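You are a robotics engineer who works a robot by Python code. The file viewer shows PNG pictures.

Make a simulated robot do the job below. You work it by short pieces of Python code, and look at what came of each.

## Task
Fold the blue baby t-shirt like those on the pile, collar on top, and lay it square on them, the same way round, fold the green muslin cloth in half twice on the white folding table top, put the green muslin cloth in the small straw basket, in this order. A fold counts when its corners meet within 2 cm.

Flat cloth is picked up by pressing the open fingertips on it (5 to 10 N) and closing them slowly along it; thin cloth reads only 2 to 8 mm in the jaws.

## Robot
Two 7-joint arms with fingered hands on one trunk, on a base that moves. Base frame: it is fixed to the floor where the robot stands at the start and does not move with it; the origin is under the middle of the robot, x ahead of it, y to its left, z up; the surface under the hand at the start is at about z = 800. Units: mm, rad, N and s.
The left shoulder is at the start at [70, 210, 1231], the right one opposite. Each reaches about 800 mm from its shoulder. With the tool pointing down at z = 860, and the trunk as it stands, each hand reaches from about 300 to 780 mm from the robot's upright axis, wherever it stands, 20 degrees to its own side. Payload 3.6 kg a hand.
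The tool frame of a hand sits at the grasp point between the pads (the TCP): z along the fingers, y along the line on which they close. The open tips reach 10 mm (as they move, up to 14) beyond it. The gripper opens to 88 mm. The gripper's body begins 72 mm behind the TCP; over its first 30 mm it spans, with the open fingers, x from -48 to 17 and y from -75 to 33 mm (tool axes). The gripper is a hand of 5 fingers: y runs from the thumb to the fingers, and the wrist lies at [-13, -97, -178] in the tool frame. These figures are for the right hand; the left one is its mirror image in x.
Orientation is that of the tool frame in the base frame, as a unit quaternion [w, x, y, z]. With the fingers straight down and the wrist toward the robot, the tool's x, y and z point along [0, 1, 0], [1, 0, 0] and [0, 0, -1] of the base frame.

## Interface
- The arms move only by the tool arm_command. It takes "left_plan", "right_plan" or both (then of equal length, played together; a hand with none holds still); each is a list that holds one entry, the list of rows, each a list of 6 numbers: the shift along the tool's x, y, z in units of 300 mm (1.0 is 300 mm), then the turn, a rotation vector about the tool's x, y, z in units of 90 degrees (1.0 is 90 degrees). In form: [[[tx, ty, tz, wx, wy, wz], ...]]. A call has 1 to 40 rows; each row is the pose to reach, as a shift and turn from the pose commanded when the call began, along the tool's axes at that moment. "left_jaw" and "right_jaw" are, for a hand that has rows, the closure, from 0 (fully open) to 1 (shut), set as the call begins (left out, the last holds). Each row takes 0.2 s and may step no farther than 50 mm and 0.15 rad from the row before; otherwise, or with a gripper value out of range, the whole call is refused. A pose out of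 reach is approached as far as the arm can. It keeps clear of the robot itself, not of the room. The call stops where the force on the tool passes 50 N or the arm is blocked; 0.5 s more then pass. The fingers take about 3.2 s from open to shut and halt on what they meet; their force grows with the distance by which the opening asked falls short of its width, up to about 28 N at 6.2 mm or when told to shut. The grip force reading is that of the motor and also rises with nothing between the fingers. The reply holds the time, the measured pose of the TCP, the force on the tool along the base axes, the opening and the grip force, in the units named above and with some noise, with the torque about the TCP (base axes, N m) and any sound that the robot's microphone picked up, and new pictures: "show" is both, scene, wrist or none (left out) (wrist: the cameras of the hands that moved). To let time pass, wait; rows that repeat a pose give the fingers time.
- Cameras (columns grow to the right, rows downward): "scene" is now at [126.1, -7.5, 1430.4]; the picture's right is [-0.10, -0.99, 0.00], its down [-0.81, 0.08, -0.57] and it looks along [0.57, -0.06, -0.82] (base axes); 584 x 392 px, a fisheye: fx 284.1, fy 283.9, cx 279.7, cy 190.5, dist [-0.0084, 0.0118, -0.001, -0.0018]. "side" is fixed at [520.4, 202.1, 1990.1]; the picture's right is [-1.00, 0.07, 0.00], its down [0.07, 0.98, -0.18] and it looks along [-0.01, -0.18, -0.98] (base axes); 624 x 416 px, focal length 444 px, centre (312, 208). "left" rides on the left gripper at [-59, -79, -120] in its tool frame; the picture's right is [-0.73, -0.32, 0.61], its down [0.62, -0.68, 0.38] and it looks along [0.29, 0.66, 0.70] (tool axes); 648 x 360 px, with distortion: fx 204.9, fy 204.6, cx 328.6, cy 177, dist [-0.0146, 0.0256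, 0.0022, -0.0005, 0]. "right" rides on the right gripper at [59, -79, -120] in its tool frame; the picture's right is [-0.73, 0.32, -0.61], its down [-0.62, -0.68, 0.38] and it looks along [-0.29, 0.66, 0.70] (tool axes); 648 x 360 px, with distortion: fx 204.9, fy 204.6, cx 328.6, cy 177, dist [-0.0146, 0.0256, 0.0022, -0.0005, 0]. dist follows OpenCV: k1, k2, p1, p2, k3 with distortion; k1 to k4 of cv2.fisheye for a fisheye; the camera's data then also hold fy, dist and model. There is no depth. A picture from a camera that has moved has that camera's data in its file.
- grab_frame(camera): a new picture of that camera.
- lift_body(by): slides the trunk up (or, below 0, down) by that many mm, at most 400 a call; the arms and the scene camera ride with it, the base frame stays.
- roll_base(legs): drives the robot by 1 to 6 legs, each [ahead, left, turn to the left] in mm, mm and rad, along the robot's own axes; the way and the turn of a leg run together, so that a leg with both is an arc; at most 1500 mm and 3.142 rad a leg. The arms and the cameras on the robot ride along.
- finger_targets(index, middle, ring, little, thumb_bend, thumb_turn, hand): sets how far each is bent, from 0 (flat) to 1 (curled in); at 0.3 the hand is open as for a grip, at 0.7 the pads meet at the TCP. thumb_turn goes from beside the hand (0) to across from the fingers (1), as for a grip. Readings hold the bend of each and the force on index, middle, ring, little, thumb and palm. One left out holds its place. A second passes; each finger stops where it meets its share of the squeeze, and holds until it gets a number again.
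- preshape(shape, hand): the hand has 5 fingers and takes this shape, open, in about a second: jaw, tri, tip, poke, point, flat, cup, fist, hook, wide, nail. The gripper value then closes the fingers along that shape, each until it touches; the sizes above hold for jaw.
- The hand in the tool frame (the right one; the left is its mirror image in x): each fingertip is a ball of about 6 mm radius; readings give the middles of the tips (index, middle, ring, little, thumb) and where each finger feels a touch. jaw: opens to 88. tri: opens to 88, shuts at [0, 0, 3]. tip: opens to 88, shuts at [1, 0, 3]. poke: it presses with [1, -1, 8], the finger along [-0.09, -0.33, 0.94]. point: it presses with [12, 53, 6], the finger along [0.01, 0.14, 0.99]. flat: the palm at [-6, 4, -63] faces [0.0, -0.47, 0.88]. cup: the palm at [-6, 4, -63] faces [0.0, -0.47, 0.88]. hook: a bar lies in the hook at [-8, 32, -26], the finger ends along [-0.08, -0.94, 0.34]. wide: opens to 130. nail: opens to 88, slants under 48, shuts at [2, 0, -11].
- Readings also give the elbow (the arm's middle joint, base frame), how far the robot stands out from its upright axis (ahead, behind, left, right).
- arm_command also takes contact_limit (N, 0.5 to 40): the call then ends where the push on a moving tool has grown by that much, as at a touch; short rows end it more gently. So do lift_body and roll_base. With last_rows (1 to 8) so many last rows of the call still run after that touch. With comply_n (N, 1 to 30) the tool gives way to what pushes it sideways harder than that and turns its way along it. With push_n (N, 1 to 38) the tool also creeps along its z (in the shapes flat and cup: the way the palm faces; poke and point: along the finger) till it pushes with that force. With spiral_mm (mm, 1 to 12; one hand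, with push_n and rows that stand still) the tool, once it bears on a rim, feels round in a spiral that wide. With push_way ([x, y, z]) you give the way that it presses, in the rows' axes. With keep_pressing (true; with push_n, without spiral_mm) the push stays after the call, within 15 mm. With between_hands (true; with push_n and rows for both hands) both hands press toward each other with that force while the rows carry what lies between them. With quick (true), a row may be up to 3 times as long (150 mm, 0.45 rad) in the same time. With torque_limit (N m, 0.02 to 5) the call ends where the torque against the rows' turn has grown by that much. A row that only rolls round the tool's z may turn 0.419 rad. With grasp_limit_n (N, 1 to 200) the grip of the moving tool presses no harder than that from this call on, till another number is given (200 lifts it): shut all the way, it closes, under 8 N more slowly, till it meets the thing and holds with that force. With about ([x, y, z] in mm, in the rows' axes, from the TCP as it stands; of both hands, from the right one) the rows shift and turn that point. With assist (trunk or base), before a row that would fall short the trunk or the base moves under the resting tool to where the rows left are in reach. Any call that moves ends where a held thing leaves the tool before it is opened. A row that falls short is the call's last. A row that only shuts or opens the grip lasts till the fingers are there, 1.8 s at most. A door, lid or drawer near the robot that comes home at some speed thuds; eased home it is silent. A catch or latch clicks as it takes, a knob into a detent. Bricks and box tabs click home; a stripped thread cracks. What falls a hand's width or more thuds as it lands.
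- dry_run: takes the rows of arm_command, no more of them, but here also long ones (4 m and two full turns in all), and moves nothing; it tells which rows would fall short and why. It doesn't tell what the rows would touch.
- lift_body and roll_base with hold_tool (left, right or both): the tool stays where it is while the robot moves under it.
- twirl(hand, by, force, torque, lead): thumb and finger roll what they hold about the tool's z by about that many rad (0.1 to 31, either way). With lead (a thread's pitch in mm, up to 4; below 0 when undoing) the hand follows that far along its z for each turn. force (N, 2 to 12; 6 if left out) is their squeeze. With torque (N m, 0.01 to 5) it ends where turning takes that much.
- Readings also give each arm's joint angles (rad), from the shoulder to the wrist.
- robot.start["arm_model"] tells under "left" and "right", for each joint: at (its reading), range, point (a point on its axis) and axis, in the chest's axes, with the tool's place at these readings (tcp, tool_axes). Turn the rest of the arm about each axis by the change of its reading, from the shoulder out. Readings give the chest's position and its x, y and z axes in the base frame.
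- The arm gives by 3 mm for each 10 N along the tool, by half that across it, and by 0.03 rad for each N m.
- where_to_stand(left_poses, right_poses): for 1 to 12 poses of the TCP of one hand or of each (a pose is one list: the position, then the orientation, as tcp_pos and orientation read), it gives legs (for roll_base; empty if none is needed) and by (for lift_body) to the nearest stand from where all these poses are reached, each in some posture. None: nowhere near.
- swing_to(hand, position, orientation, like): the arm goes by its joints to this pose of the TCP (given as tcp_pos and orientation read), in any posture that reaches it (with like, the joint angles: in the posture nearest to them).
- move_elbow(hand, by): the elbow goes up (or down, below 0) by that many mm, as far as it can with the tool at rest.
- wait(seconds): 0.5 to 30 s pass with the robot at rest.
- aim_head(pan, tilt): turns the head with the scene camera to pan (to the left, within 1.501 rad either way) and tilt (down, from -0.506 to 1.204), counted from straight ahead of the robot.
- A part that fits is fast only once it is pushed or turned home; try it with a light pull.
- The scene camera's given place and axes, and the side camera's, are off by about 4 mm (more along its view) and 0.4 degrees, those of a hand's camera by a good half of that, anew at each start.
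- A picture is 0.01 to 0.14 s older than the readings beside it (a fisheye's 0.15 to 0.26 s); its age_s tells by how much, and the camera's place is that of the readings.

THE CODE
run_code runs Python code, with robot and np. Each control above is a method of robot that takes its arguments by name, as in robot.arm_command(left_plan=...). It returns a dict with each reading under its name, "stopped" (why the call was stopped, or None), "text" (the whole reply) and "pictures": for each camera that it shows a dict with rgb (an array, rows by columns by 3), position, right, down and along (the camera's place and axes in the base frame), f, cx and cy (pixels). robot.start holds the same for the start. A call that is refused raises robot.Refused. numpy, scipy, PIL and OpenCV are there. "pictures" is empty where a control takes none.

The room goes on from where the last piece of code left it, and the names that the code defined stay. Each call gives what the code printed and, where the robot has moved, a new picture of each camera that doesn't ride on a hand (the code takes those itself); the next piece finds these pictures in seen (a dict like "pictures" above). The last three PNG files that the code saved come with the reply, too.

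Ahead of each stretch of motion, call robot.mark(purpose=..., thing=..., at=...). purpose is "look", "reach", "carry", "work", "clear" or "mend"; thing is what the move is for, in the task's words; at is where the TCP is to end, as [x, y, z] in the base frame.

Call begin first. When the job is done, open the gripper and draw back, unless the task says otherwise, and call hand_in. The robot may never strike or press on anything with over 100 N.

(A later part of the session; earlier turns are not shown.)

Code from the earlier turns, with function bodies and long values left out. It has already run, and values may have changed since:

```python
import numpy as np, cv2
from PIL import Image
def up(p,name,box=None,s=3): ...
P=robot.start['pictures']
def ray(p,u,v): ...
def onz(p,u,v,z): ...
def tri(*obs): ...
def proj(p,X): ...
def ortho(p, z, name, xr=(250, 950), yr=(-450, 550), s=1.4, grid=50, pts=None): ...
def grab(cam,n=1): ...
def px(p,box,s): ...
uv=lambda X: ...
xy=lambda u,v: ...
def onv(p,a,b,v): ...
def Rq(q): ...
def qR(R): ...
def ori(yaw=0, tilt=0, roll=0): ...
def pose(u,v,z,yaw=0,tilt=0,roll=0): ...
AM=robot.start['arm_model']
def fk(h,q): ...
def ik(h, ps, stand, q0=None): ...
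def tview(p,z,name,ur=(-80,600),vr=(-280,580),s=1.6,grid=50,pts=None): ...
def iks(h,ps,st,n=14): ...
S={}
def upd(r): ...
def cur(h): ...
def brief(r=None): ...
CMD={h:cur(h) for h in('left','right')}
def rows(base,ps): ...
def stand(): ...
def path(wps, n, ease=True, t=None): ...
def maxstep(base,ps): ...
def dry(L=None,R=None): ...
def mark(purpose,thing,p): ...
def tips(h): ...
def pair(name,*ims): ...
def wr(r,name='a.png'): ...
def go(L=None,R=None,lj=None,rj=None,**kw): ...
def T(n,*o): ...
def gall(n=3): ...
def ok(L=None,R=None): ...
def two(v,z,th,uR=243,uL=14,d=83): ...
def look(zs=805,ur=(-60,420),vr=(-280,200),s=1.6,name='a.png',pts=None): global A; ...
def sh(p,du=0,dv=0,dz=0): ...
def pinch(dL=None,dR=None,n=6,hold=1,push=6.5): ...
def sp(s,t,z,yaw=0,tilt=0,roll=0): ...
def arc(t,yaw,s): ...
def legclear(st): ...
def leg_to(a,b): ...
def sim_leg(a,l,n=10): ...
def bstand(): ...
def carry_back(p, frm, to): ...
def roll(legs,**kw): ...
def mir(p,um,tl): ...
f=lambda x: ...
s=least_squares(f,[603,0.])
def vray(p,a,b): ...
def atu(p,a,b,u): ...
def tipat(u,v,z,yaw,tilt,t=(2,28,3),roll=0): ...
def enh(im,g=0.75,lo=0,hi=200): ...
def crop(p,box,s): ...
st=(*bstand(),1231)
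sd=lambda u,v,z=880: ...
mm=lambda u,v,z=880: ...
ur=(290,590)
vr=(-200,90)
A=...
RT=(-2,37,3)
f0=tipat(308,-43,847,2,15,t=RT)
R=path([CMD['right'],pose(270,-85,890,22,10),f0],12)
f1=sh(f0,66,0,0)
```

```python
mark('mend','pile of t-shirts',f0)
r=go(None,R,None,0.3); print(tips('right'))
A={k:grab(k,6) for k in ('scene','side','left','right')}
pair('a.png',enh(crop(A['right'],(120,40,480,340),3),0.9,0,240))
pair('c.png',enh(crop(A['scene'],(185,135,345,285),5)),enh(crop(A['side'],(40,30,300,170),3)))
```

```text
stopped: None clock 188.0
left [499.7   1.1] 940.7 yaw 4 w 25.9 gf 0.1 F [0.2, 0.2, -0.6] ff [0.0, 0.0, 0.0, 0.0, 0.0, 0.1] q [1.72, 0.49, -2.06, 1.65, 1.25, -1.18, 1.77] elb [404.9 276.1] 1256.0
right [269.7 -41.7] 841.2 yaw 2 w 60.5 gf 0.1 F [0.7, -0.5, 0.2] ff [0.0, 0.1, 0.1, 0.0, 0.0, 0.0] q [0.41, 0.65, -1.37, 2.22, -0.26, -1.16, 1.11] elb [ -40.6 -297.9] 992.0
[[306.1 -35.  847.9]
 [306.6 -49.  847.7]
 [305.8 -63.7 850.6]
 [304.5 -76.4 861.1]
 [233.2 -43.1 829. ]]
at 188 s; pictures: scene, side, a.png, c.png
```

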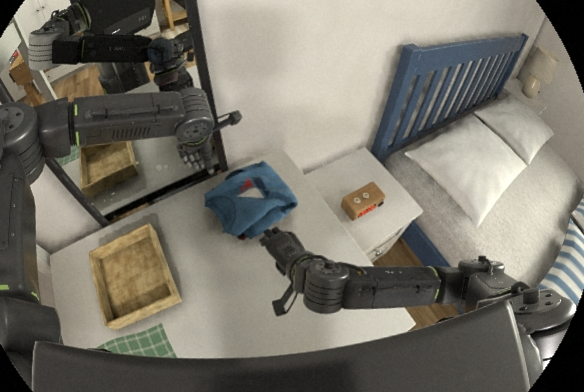

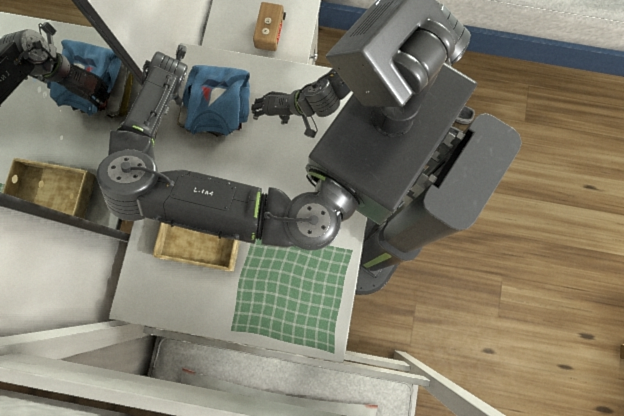

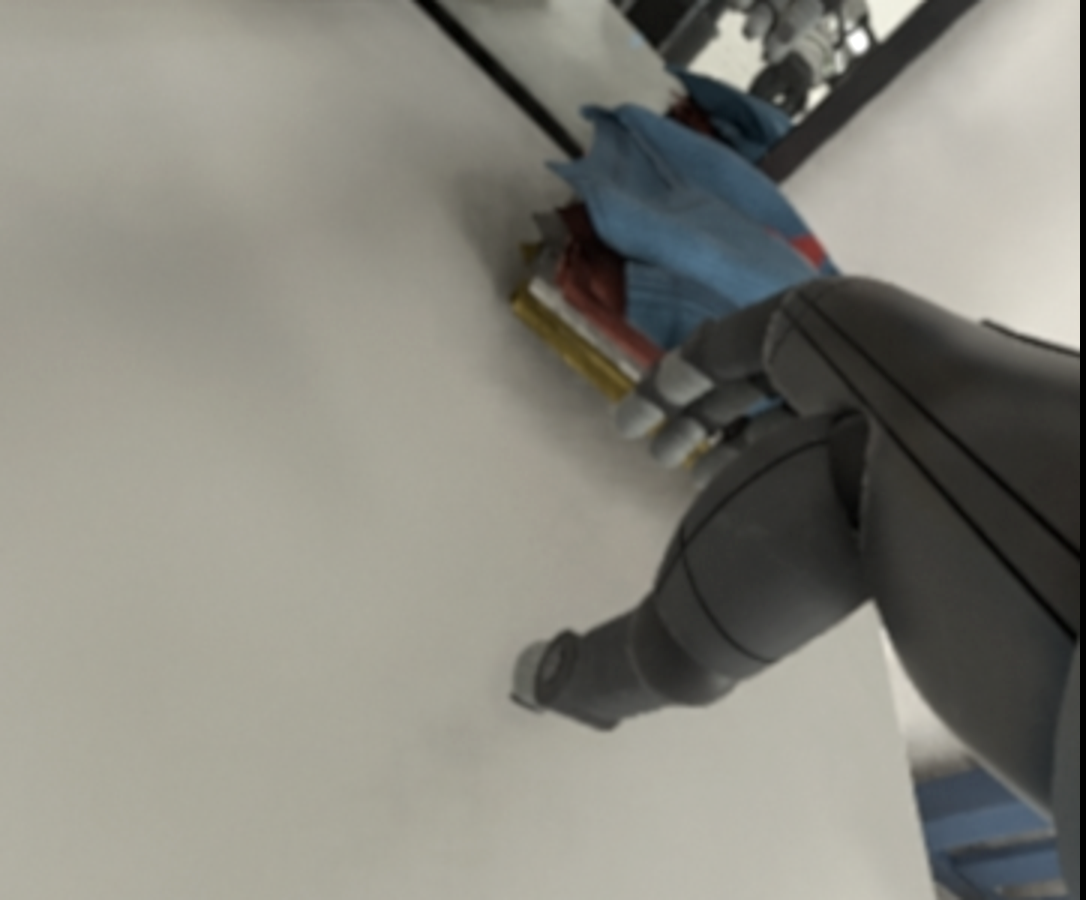

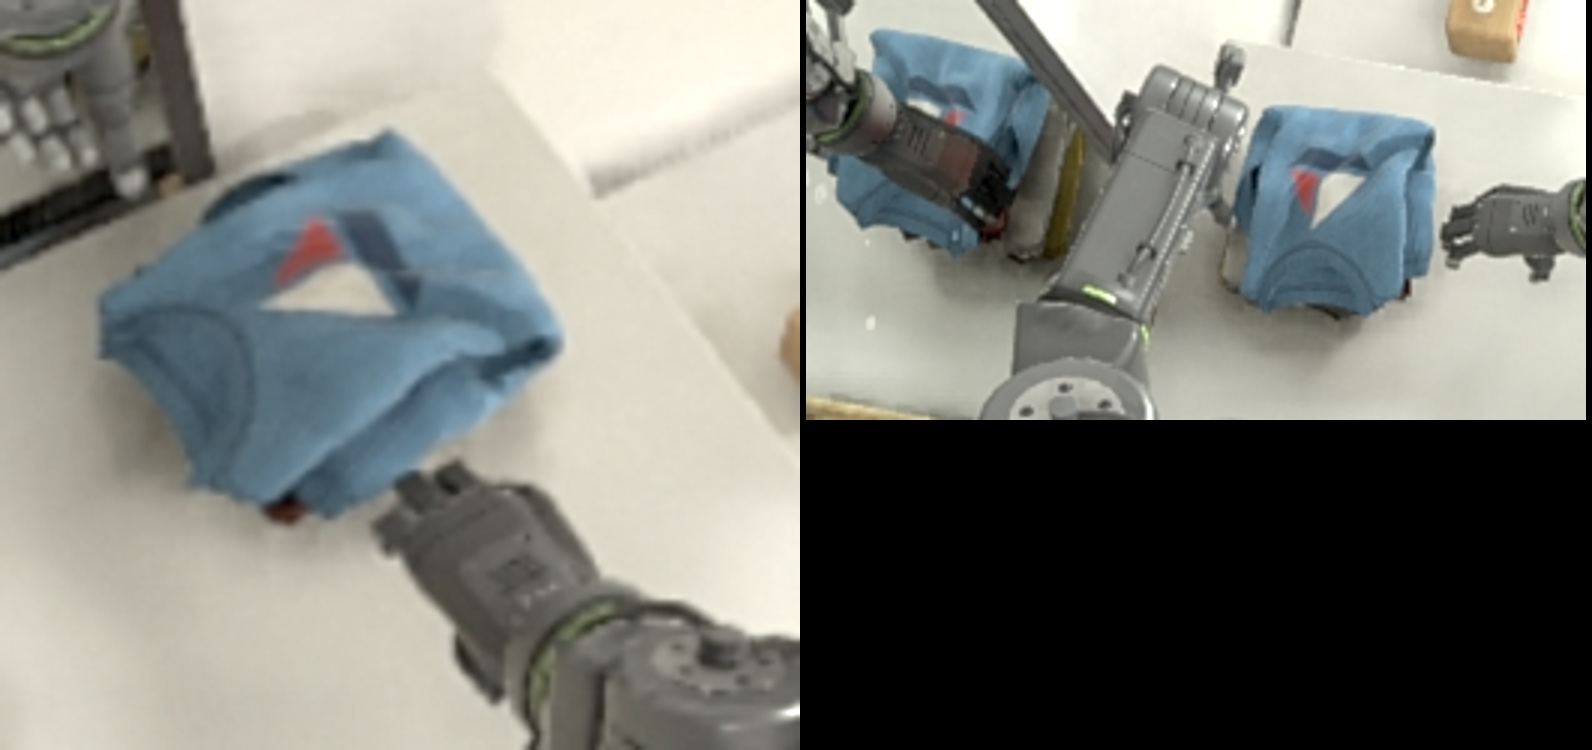

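```python
f1=sh(f0,46,0,-1)
R=path([CMD['right'],f1],9,ease=False)
mark('mend','pile of t-shirts',sh(f0,66,0,-1))
r=go(None,R,None,0.3); print(tips('right'))
def pilelook():
    global A
    A={k:grab(k,6) for k in ('scene','side','left','right')}
    pair('a.png',enh(crop(A['right'],(220,40,440,240),4),0.9,0,240),enh(crop(A['left'],(260,60,608,326),3)))
    pair('b.png',enh(tview(A['side'],865,None,ur,vr,2.2),0.6),enh(tview(mir(A['side'],*s.x),826,None,ur,vr,2.2),0.6))
pilelook()
```

```text
stopped: None clock 190.2
left [499.7   1.1] 940.6 yaw 4 w 25.9 gf 0.1 F [0.3, 0.4, -0.7] ff [0.0, 0.1, 0.1, 0.1, 0.1, 0.1] q [1.72, 0.49, -2.06, 1.65, 1.24, -1.18, 1.77] elb [404.9 276.1] 1257.0
right [315.7 -41.5] 840.5 yaw 2 w 60.2 gf 0.1 F [-0.3, 0.1, 0.4] ff [0.0, 0.0, 0.0, 0.0, 0.0, 0.1] q [0.5, 0.57, -1.34, 2.1, -0.16, -1.12, 1.08] elb [  -6.6 -289.4] 993.0
[[352.1 -34.9 847.2]
 [351.2 -48.9 846.3]
 [351.7 -63.6 849.9]
 [350.4 -76.3 860.4]
 [279.1 -43.  828.3]]
at 190 s; pictures: scene, side, a.png, b.png
```

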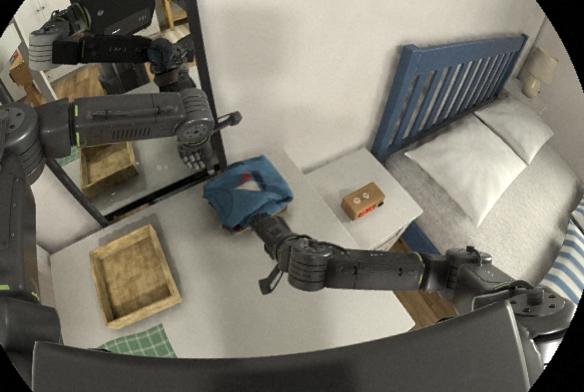

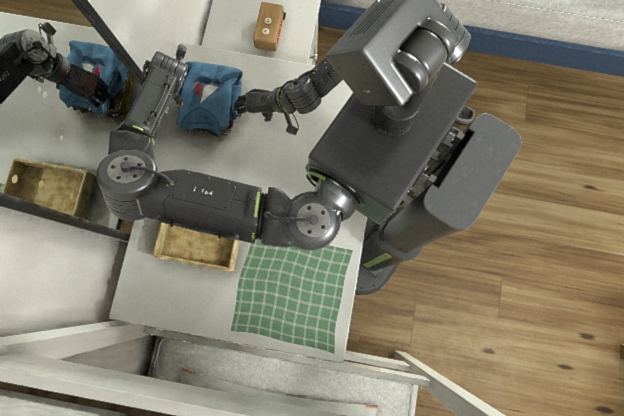

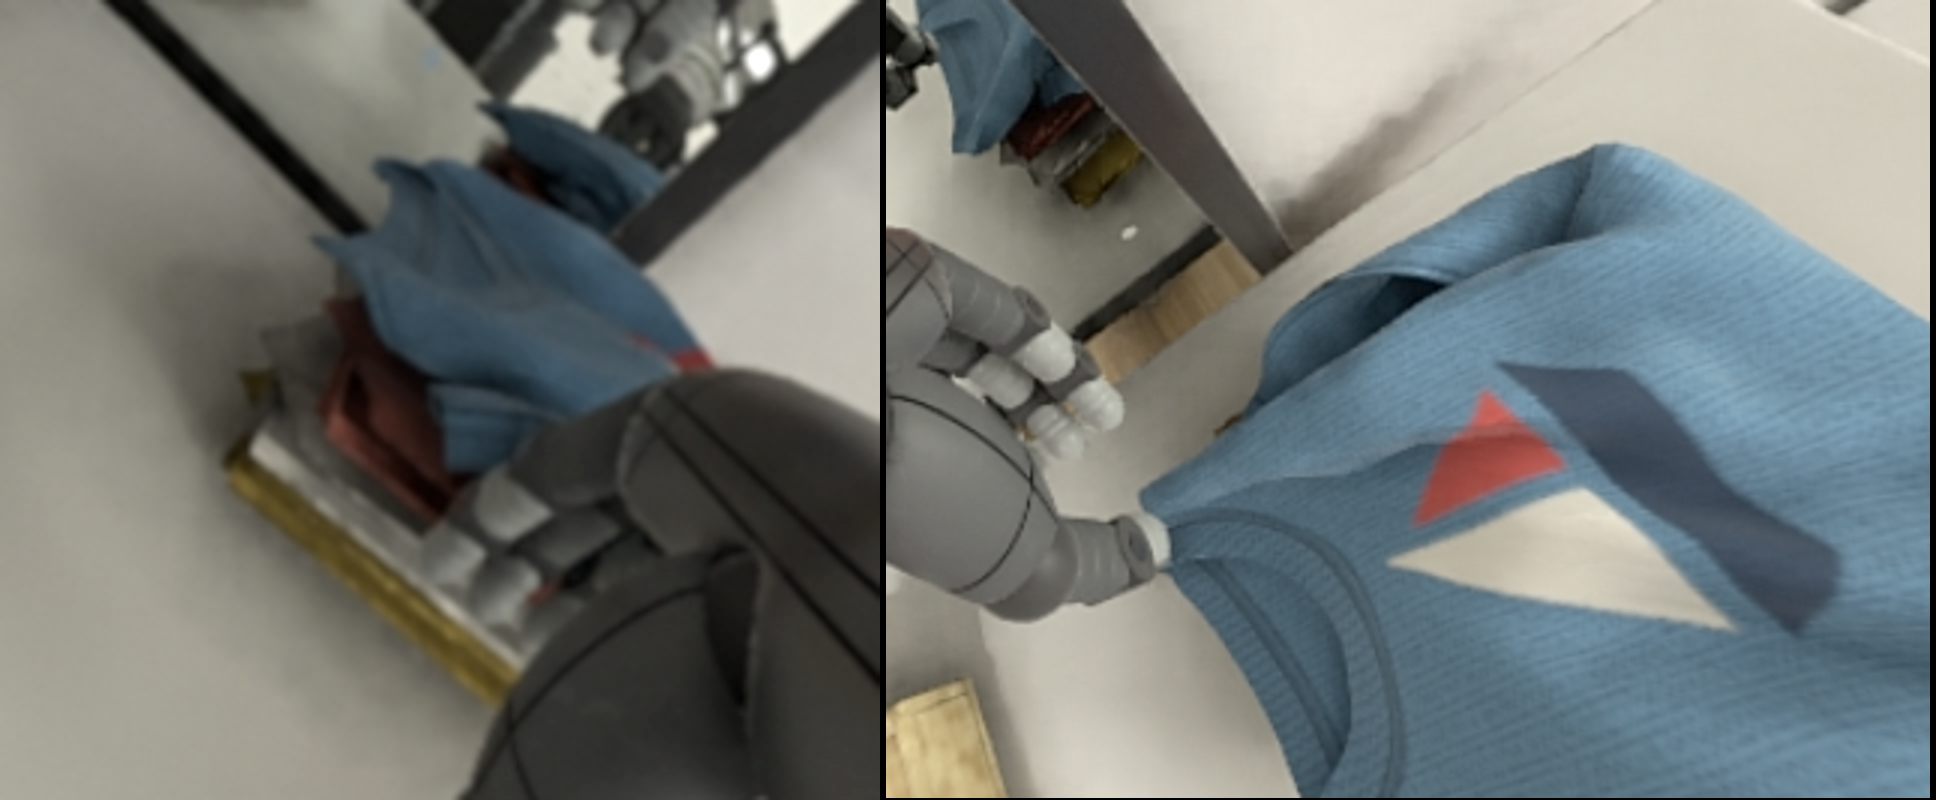

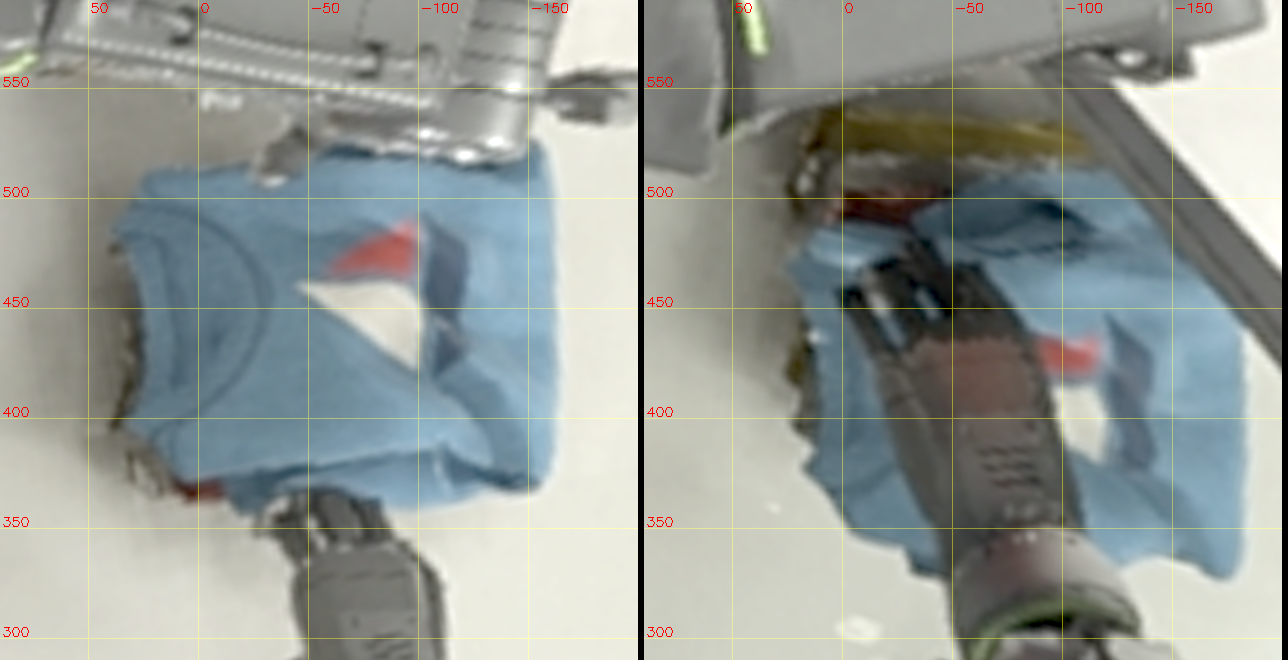

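```python
bR=(280,110,360,200)
Image.fromarray(enh(crop(A['right'],(265,90,375,220),8),0.7,0,200)).save('a.png')
rr=px(A['right'],(220,40,440,240),4)
for nm,(a,b),zs in (('red corner',(325,418),(840,845,850)),('red edge',(435,520),(838,842)),('white corner',(252,440),(822,826,830)),('white edge',(420,575),(822,826)),('yellow corner',(230,480),(803,808)),('yellow edge',(490,700),(803,808))):
    print(nm,[np.round(uv(onz(*rr(a,b),z))) for z in zs])
pair('b.png',enh(tview(P['side'],848,None,ur,vr,2.2),0.6),enh(tview(A['side'],848,None,ur,vr,2.2),0.6))
```

```text
red corner [array([374.,   3.]), array([366.,   3.]), array([357.,   4.])]
red edge [array([377., -34.]), array([370., -32.])]
white corner [array([374.,  12.]), array([368.,  12.]), array([362.,  12.])]
white edge [array([378., -43.]), array([372., -41.])]
yellow corner [array([382.,   9.]), array([375.,   9.])]
yellow edge [array([382., -87.]), array([375., -83.])]
at 190 s; pictures: a.png, b.png
```

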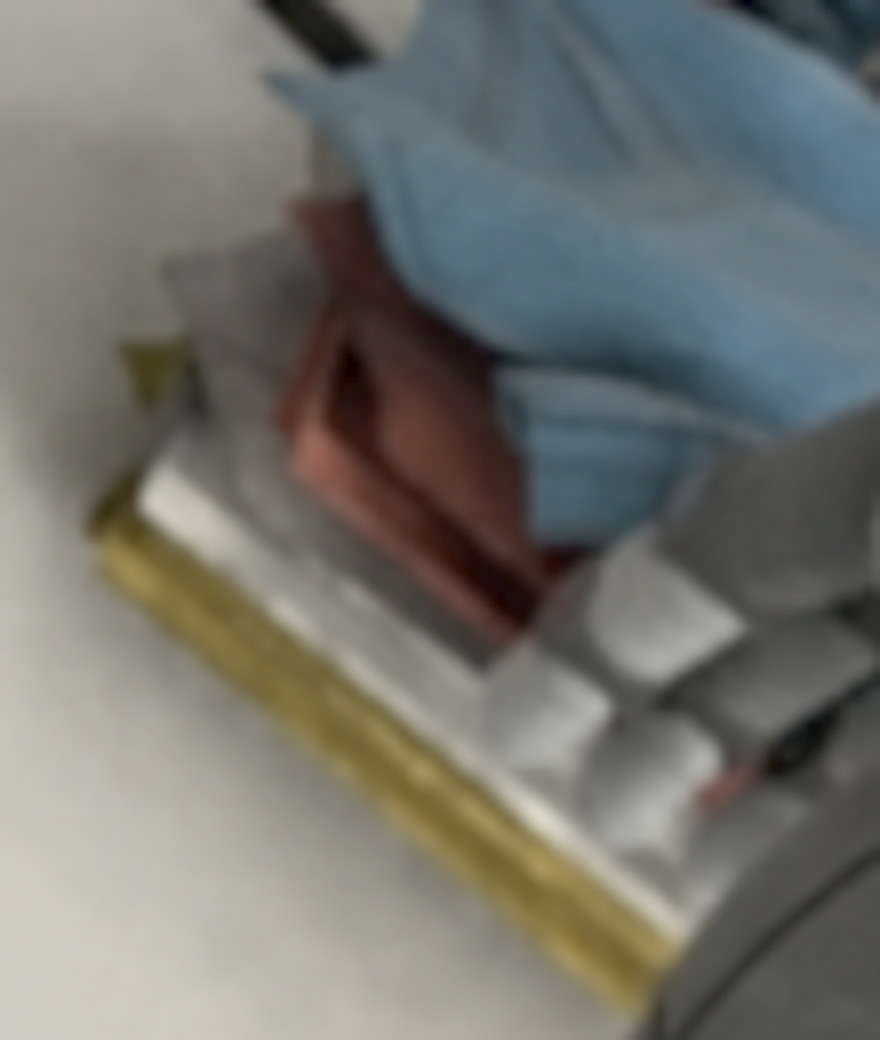

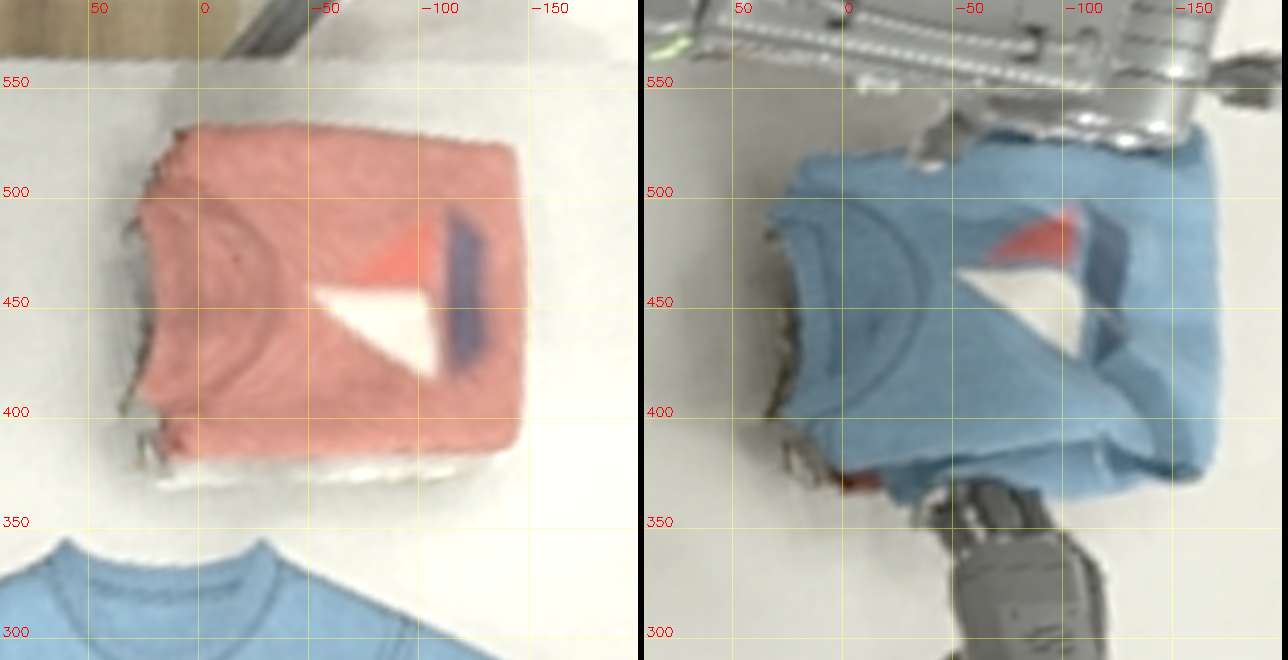

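```python
f2=sh(f1,12,0,0)
R=path([CMD['right'],f2],4,ease=False)
r=go(None,R,None,0.3)
f3=sh(f2,-45,0,25)
mark('clear','pile of t-shirts',f3)
R=path([f2,sh(f2,-20,0,4),f3],5)
r=go(None,R,None,0.3)
pilelook()
pair('c.png',enh(tview(P['side'],848,None,ur,vr,2.2),0.6),enh(tview(A['side'],848,None,ur,vr,2.2),0.6))
```

```text
stopped: None clock 191.7
left [499.7   1.2] 940.7 yaw 4 w 25.9 gf 0.0 F [0.2, 0.1, -0.6] ff [0.0, 0.1, 0.0, 0.1, 0.1, 0.1] q [1.72, 0.49, -2.06, 1.65, 1.24, -1.18, 1.77] elb [404.9 276.1] 1257.0
right [327.5 -40.5] 840.3 yaw 2 w 60.4 gf 0.0 F [0.0, -0.5, 0.2] ff [0.0, 0.0, 0.0, 0.0, 0.1, 0.0] q [0.52, 0.55, -1.33, 2.06, -0.14, -1.11, 1.07] elb [   1.6 -285.2] 993.0
stopped: None clock 193.2
left [499.7   1.1] 940.7 yaw 4 w 25.9 gf 0.0 F [0.3, 0.1, -0.7] ff [0.0, 0.1, 0.0, 0.0, 0.0, 0.0] q [1.72, 0.49, -2.06, 1.65, 1.25, -1.18, 1.77] elb [404.9 276.1] 1257.0
right [282.8 -41.4] 865.3 yaw 2 w 60.8 gf 0.0 F [1.0, -0.2, -0.5] ff [0.0, 0.0, 0.0, 0.0, 0.0, 0.0] q [0.47, 0.64, -1.35, 2.26, -0.18, -1.21, 1.08] elb [ -23.6 -299.8] 998.0
at 193 s; pictures: scene, side, a.png, b.png, c.png
```

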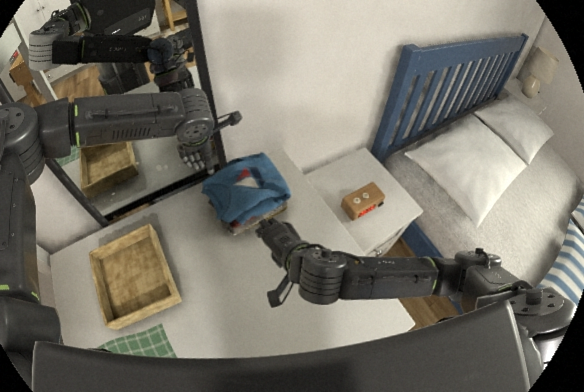

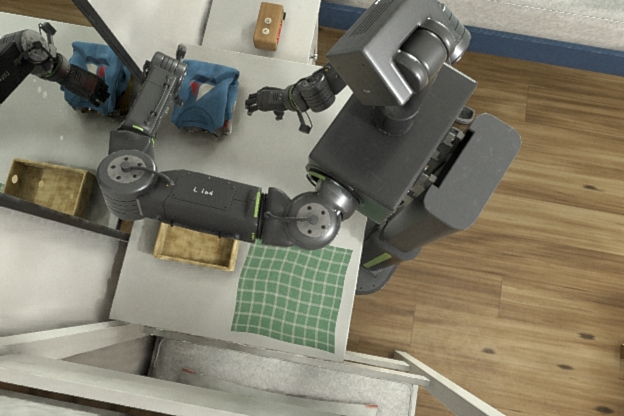

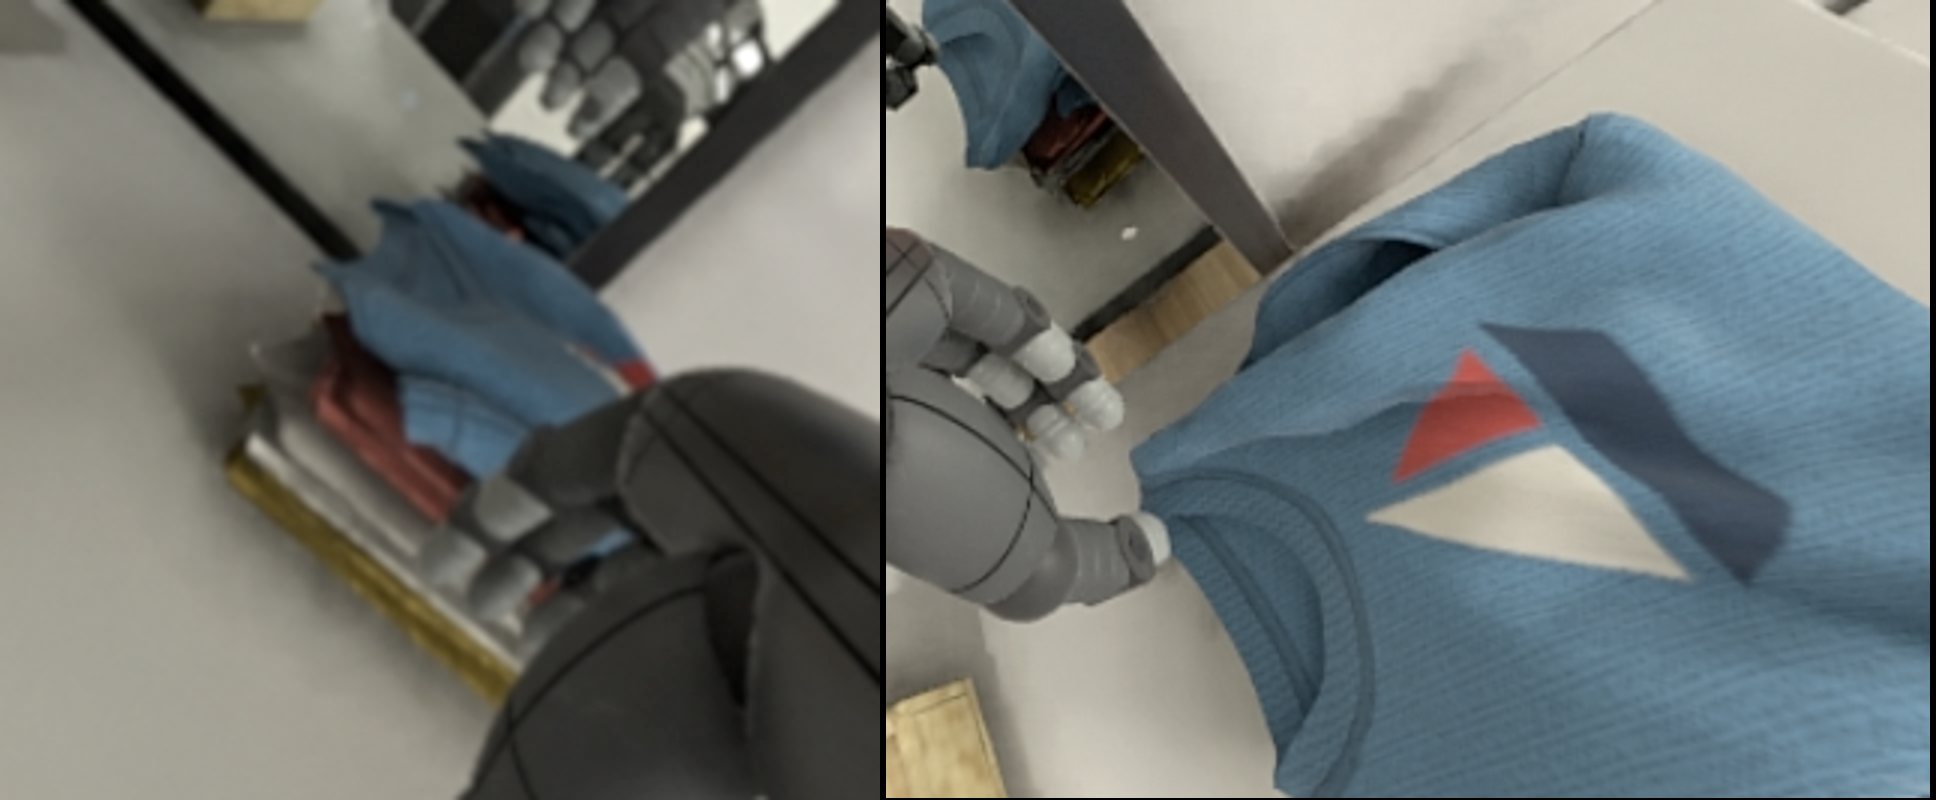

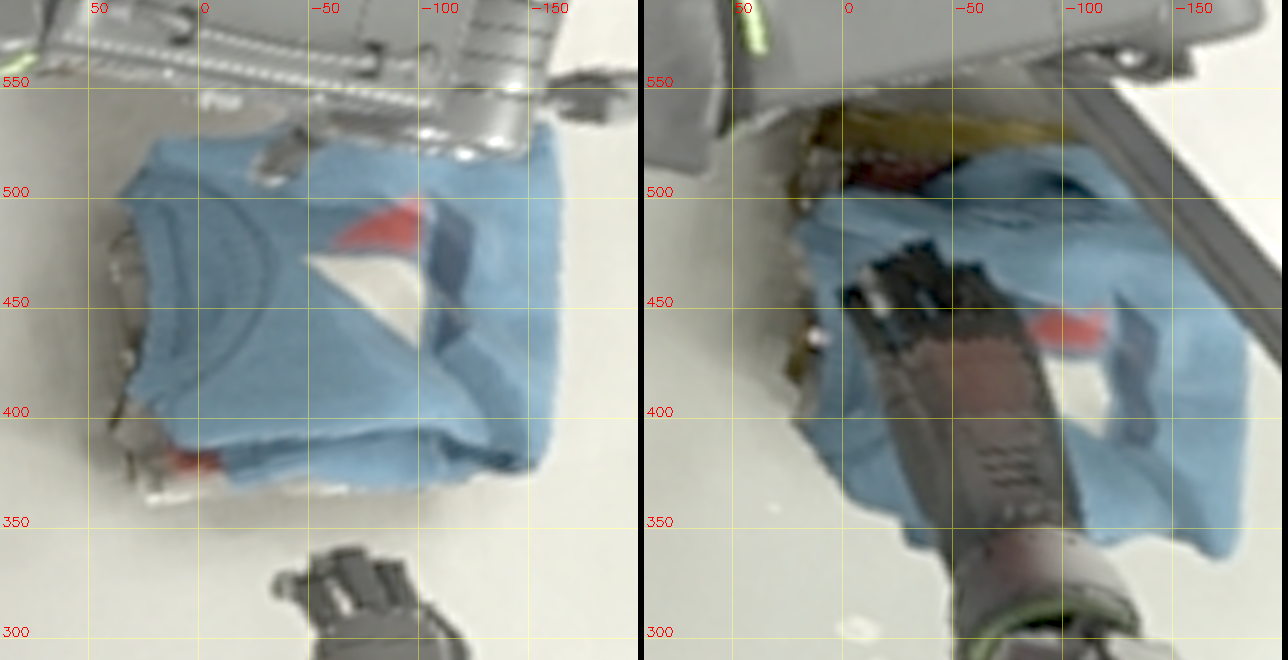

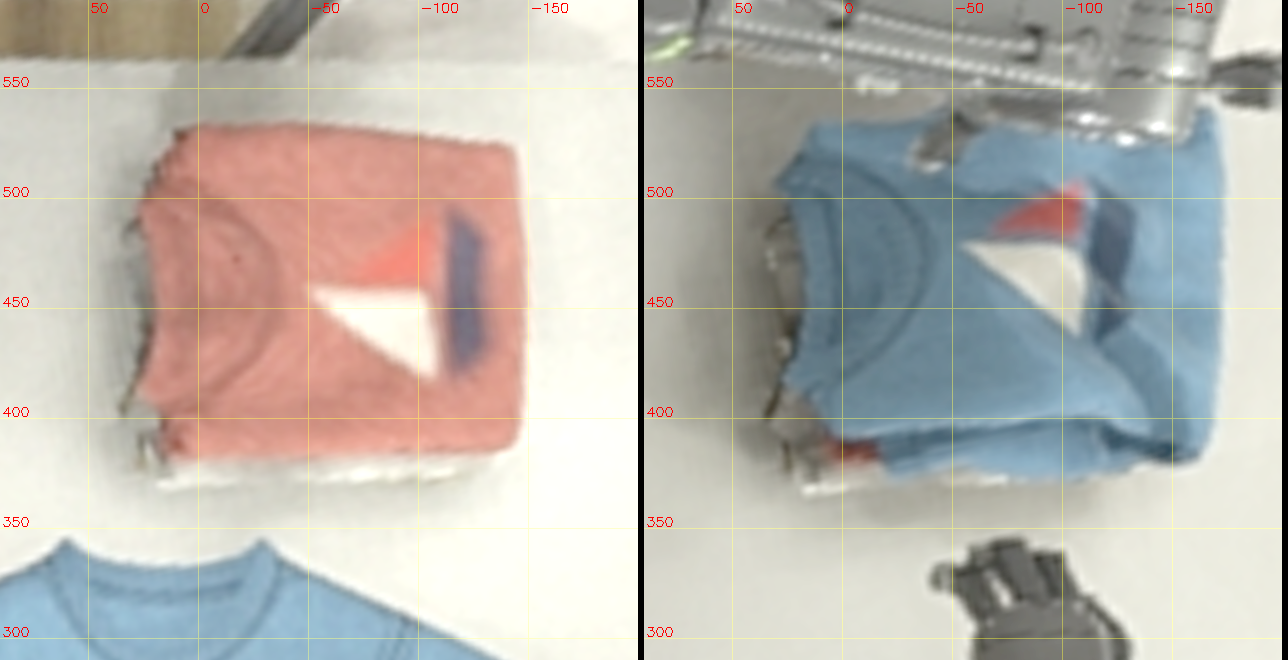

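```python
A={k:grab(k,12) for k in ('scene','side','left','right')}
bL=(300,80,648,360); bS=(195,145,300,245)
Image.fromarray(enh(crop(A['left'],bL,4))).save('a.png')
Image.fromarray(enh(crop(A['scene'],bS,10),0.8,10,170)).save('b.png')
pair('c.png',enh(tview(A['scene'],880,None,ur,vr,2.2)),enh(tview(A['left'],880,None,ur,vr,2.2)))
```

```text
at 193 s; pictures: a.png, b.png, c.png
```

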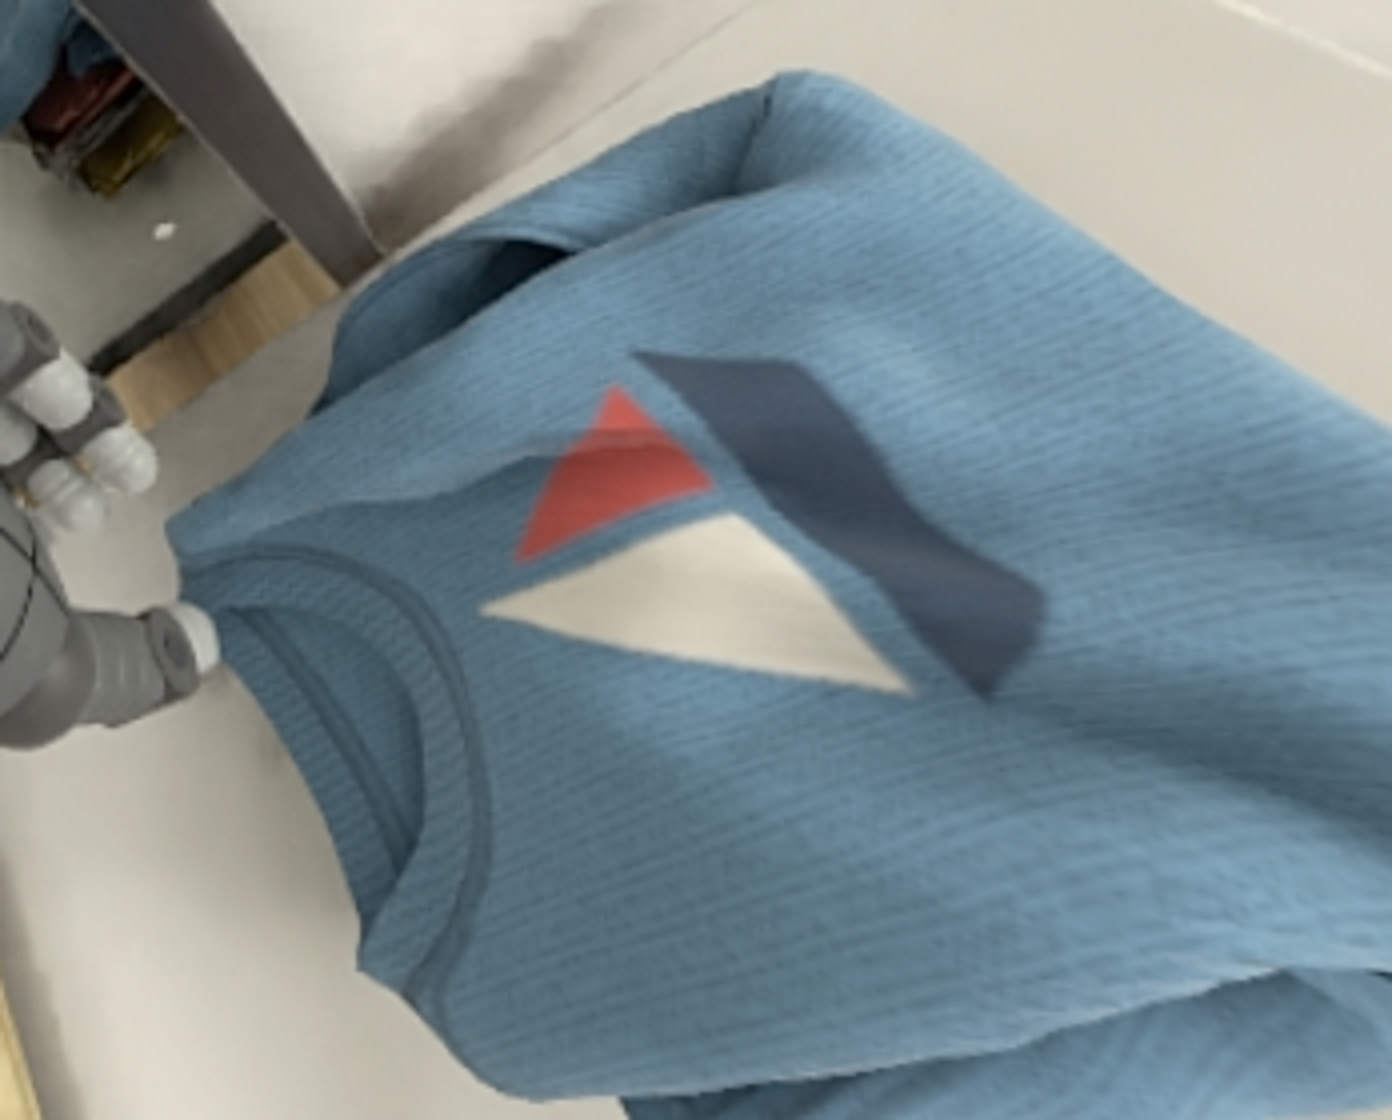

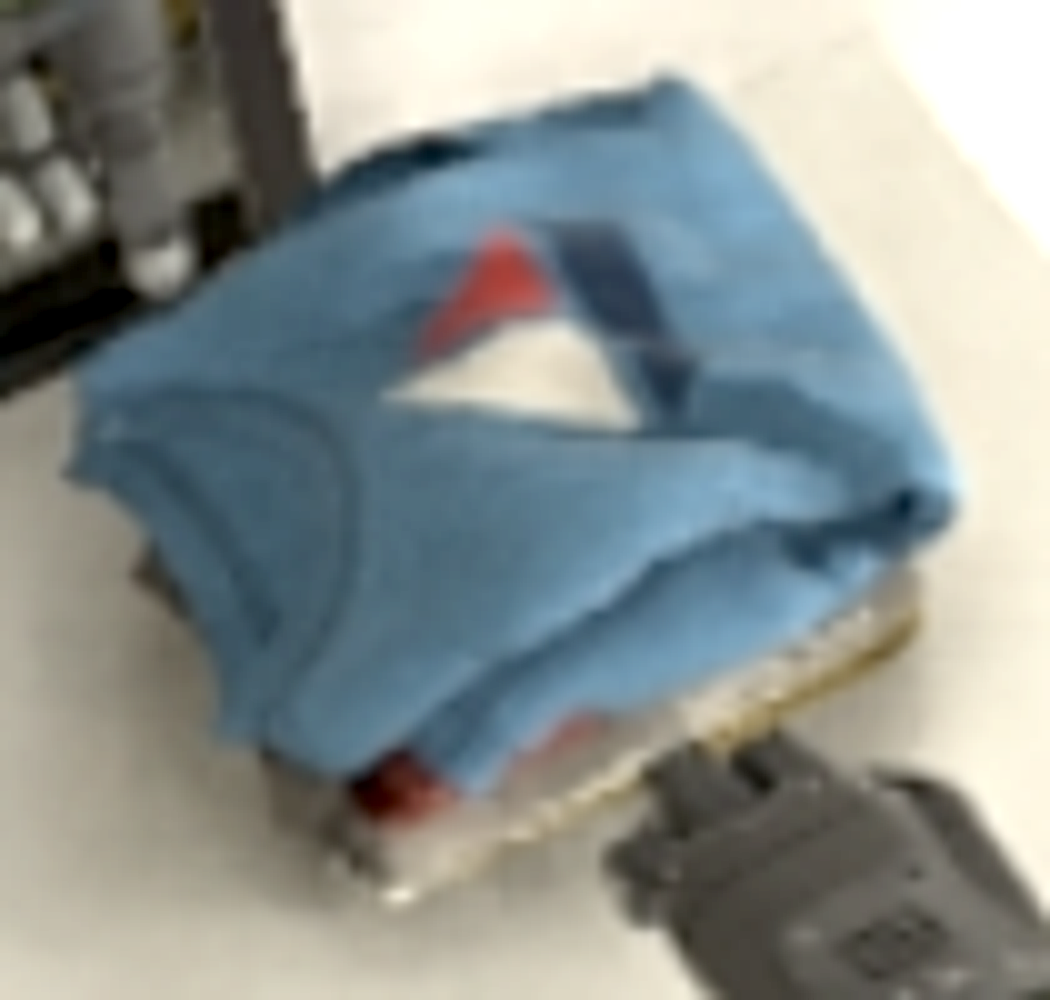

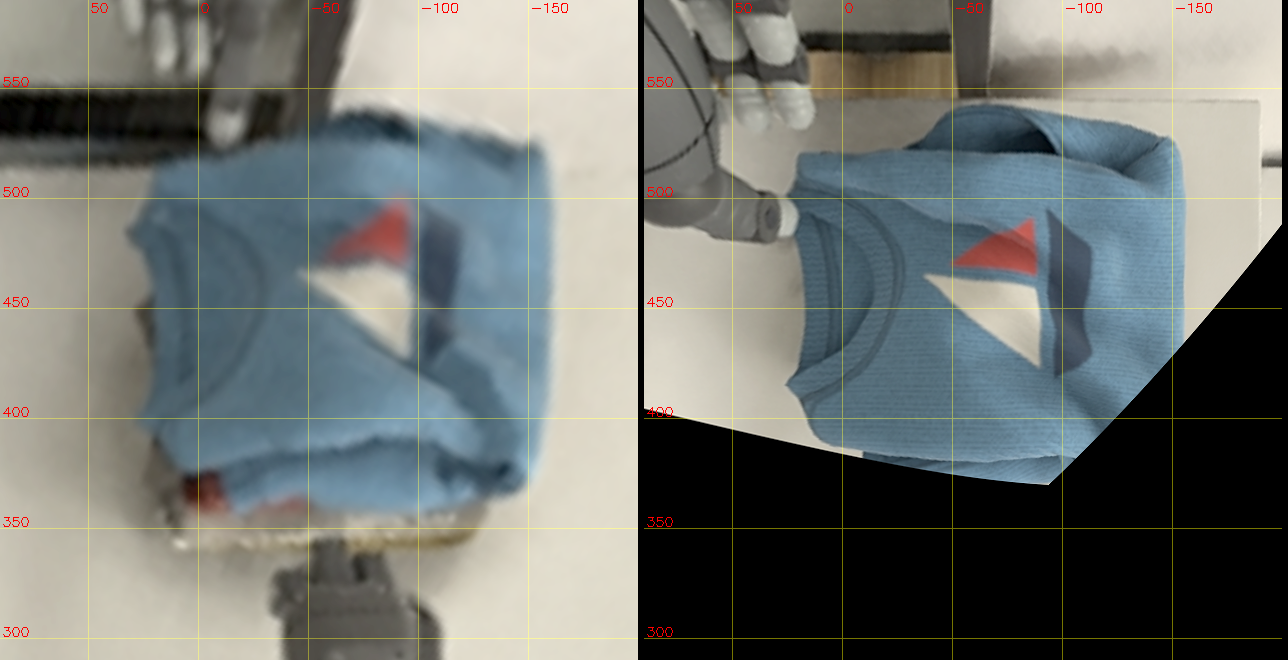

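```python
l=px(A['left'],bL,4); c=px(A['scene'],bS,10)
T('red top',l(617,383),c(502,226)); T('red tip',l(515,567),c(415,360)); T('white tip',l(478,610),c(380,398)); T('white low',l(918,695),c(643,428))
T('hull tip',l(632,350),c(530,222)); T('hull low',l(988,702),c(680,418)); T('near neck',l(360,968),c(220,740)); T('far shoulder',l(165,523),c(72,378))
T('near shoulder',l(520,1098),c(330,778)); T('near ridge',l(1270,968),c(765,520)); T('fold far',l(800,70),c(668,72)); T('flap',l(455,238),c(400,138))
pair('a.png',enh(tview(A['side'],803,None,(-80,520),(130,600),1.6),0.9,0,240),enh(tview(P['side'],803,None,(-80,520),(130,600),1.6),0.9,0,240))
```

```text
red top [487.9 -87.3] 895.5 [2.3, 2.3]
red tip [467.5 -52. ] 888.5 [3.3, 3.3]
white tip [463.7 -40.6] 885.7 [3.2, 3.2]
white low [422.9 -91.7] 885.3 [2.5, 2.5]
hull tip [493.7 -95.8] 885.3 [3.2, 3.2]
hull low [419.4 -98.9] 887.7 [3.5, 3.5]
near neck [410.3  29.2] 863.4 [3.4, 3.4]
far shoulder [521.7  21.2] 870.3 [2.4, 2.4]
near shoulder [384.1   9.6] 868.5 [1.5, 1.5]
near ridge [ 384.9 -101.1] 886.4 [5.0, 5.0]
fold far [ 527.7 -154.1] 876.4 [1.8, 1.8]
flap [537.  -81.5] 884.6 [1.0, 1.0]
at 193 s; pictures: a.png
```

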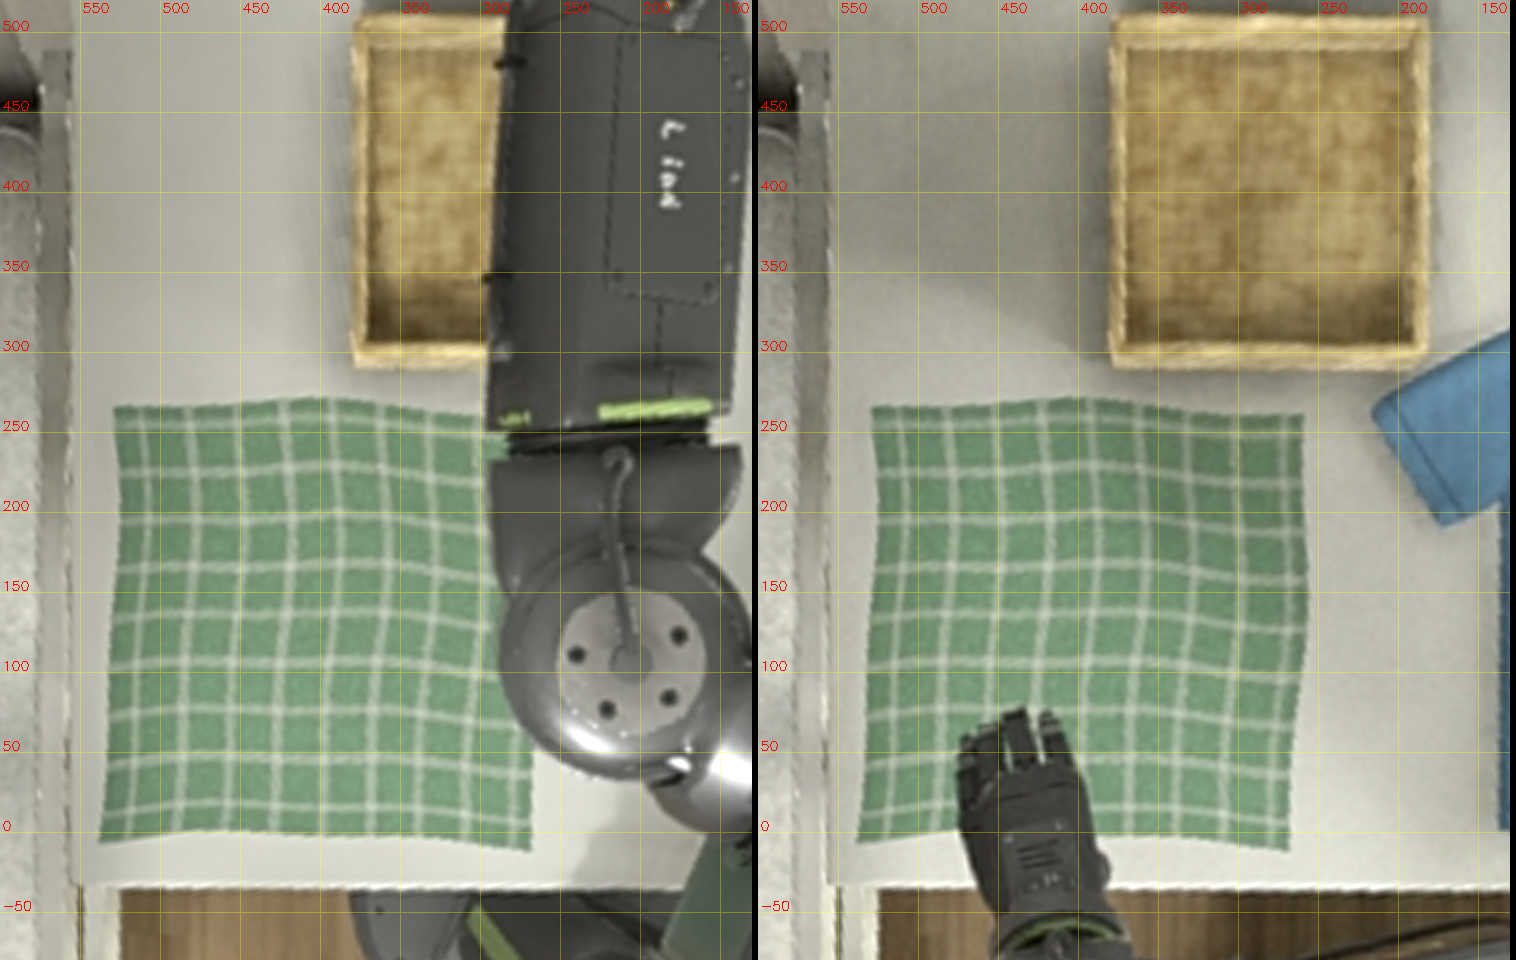

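```python
bB=(75,215,200,365); bD=(140,190,260,290)
pair('a.png',enh(crop(A['scene'],bB,6),0.9,0,230),enh(crop(P['side'],bD,7),0.9,0,240))
print(S['stands out'], S['trunk travel left (down, up)'], S['head pan, tilt'])
for h in ('left','right'):
    q=np.array(S[h+'_joint angles']); J=np.array(fk(h,q)[2]); print(h,np.round(J).tolist(), np.round(np.linalg.norm(np.diff(J,axis=0),axis=1)))
```

```text
[600.0, 270.0, 410.0, 440.0] [-765.0, 175.0] [-0.103, 0.956]
left [[67.0, 142.0, 0.0], [67.0, 210.0, 0.0], [147.0, 254.0, 12.0], [349.0, 332.0, 28.0], [414.0, 268.0, -7.0], [495.0, 107.0, -90.0], [514.0, 117.0, -140.0]] [ 68.  92. 217.  98. 198.  55.]
right [[67.0, -142.0, 0.0], [67.0, -210.0, 0.0], [101.0, -265.0, -66.0], [193.0, -369.0, -231.0], [221.0, -277.0, -243.0], [246.0, -82.0, -217.0], [285.0, -62.0, -250.0]] [ 68.  92. 217.  98. 198.  55.]
at 193 s; pictures: a.png
```

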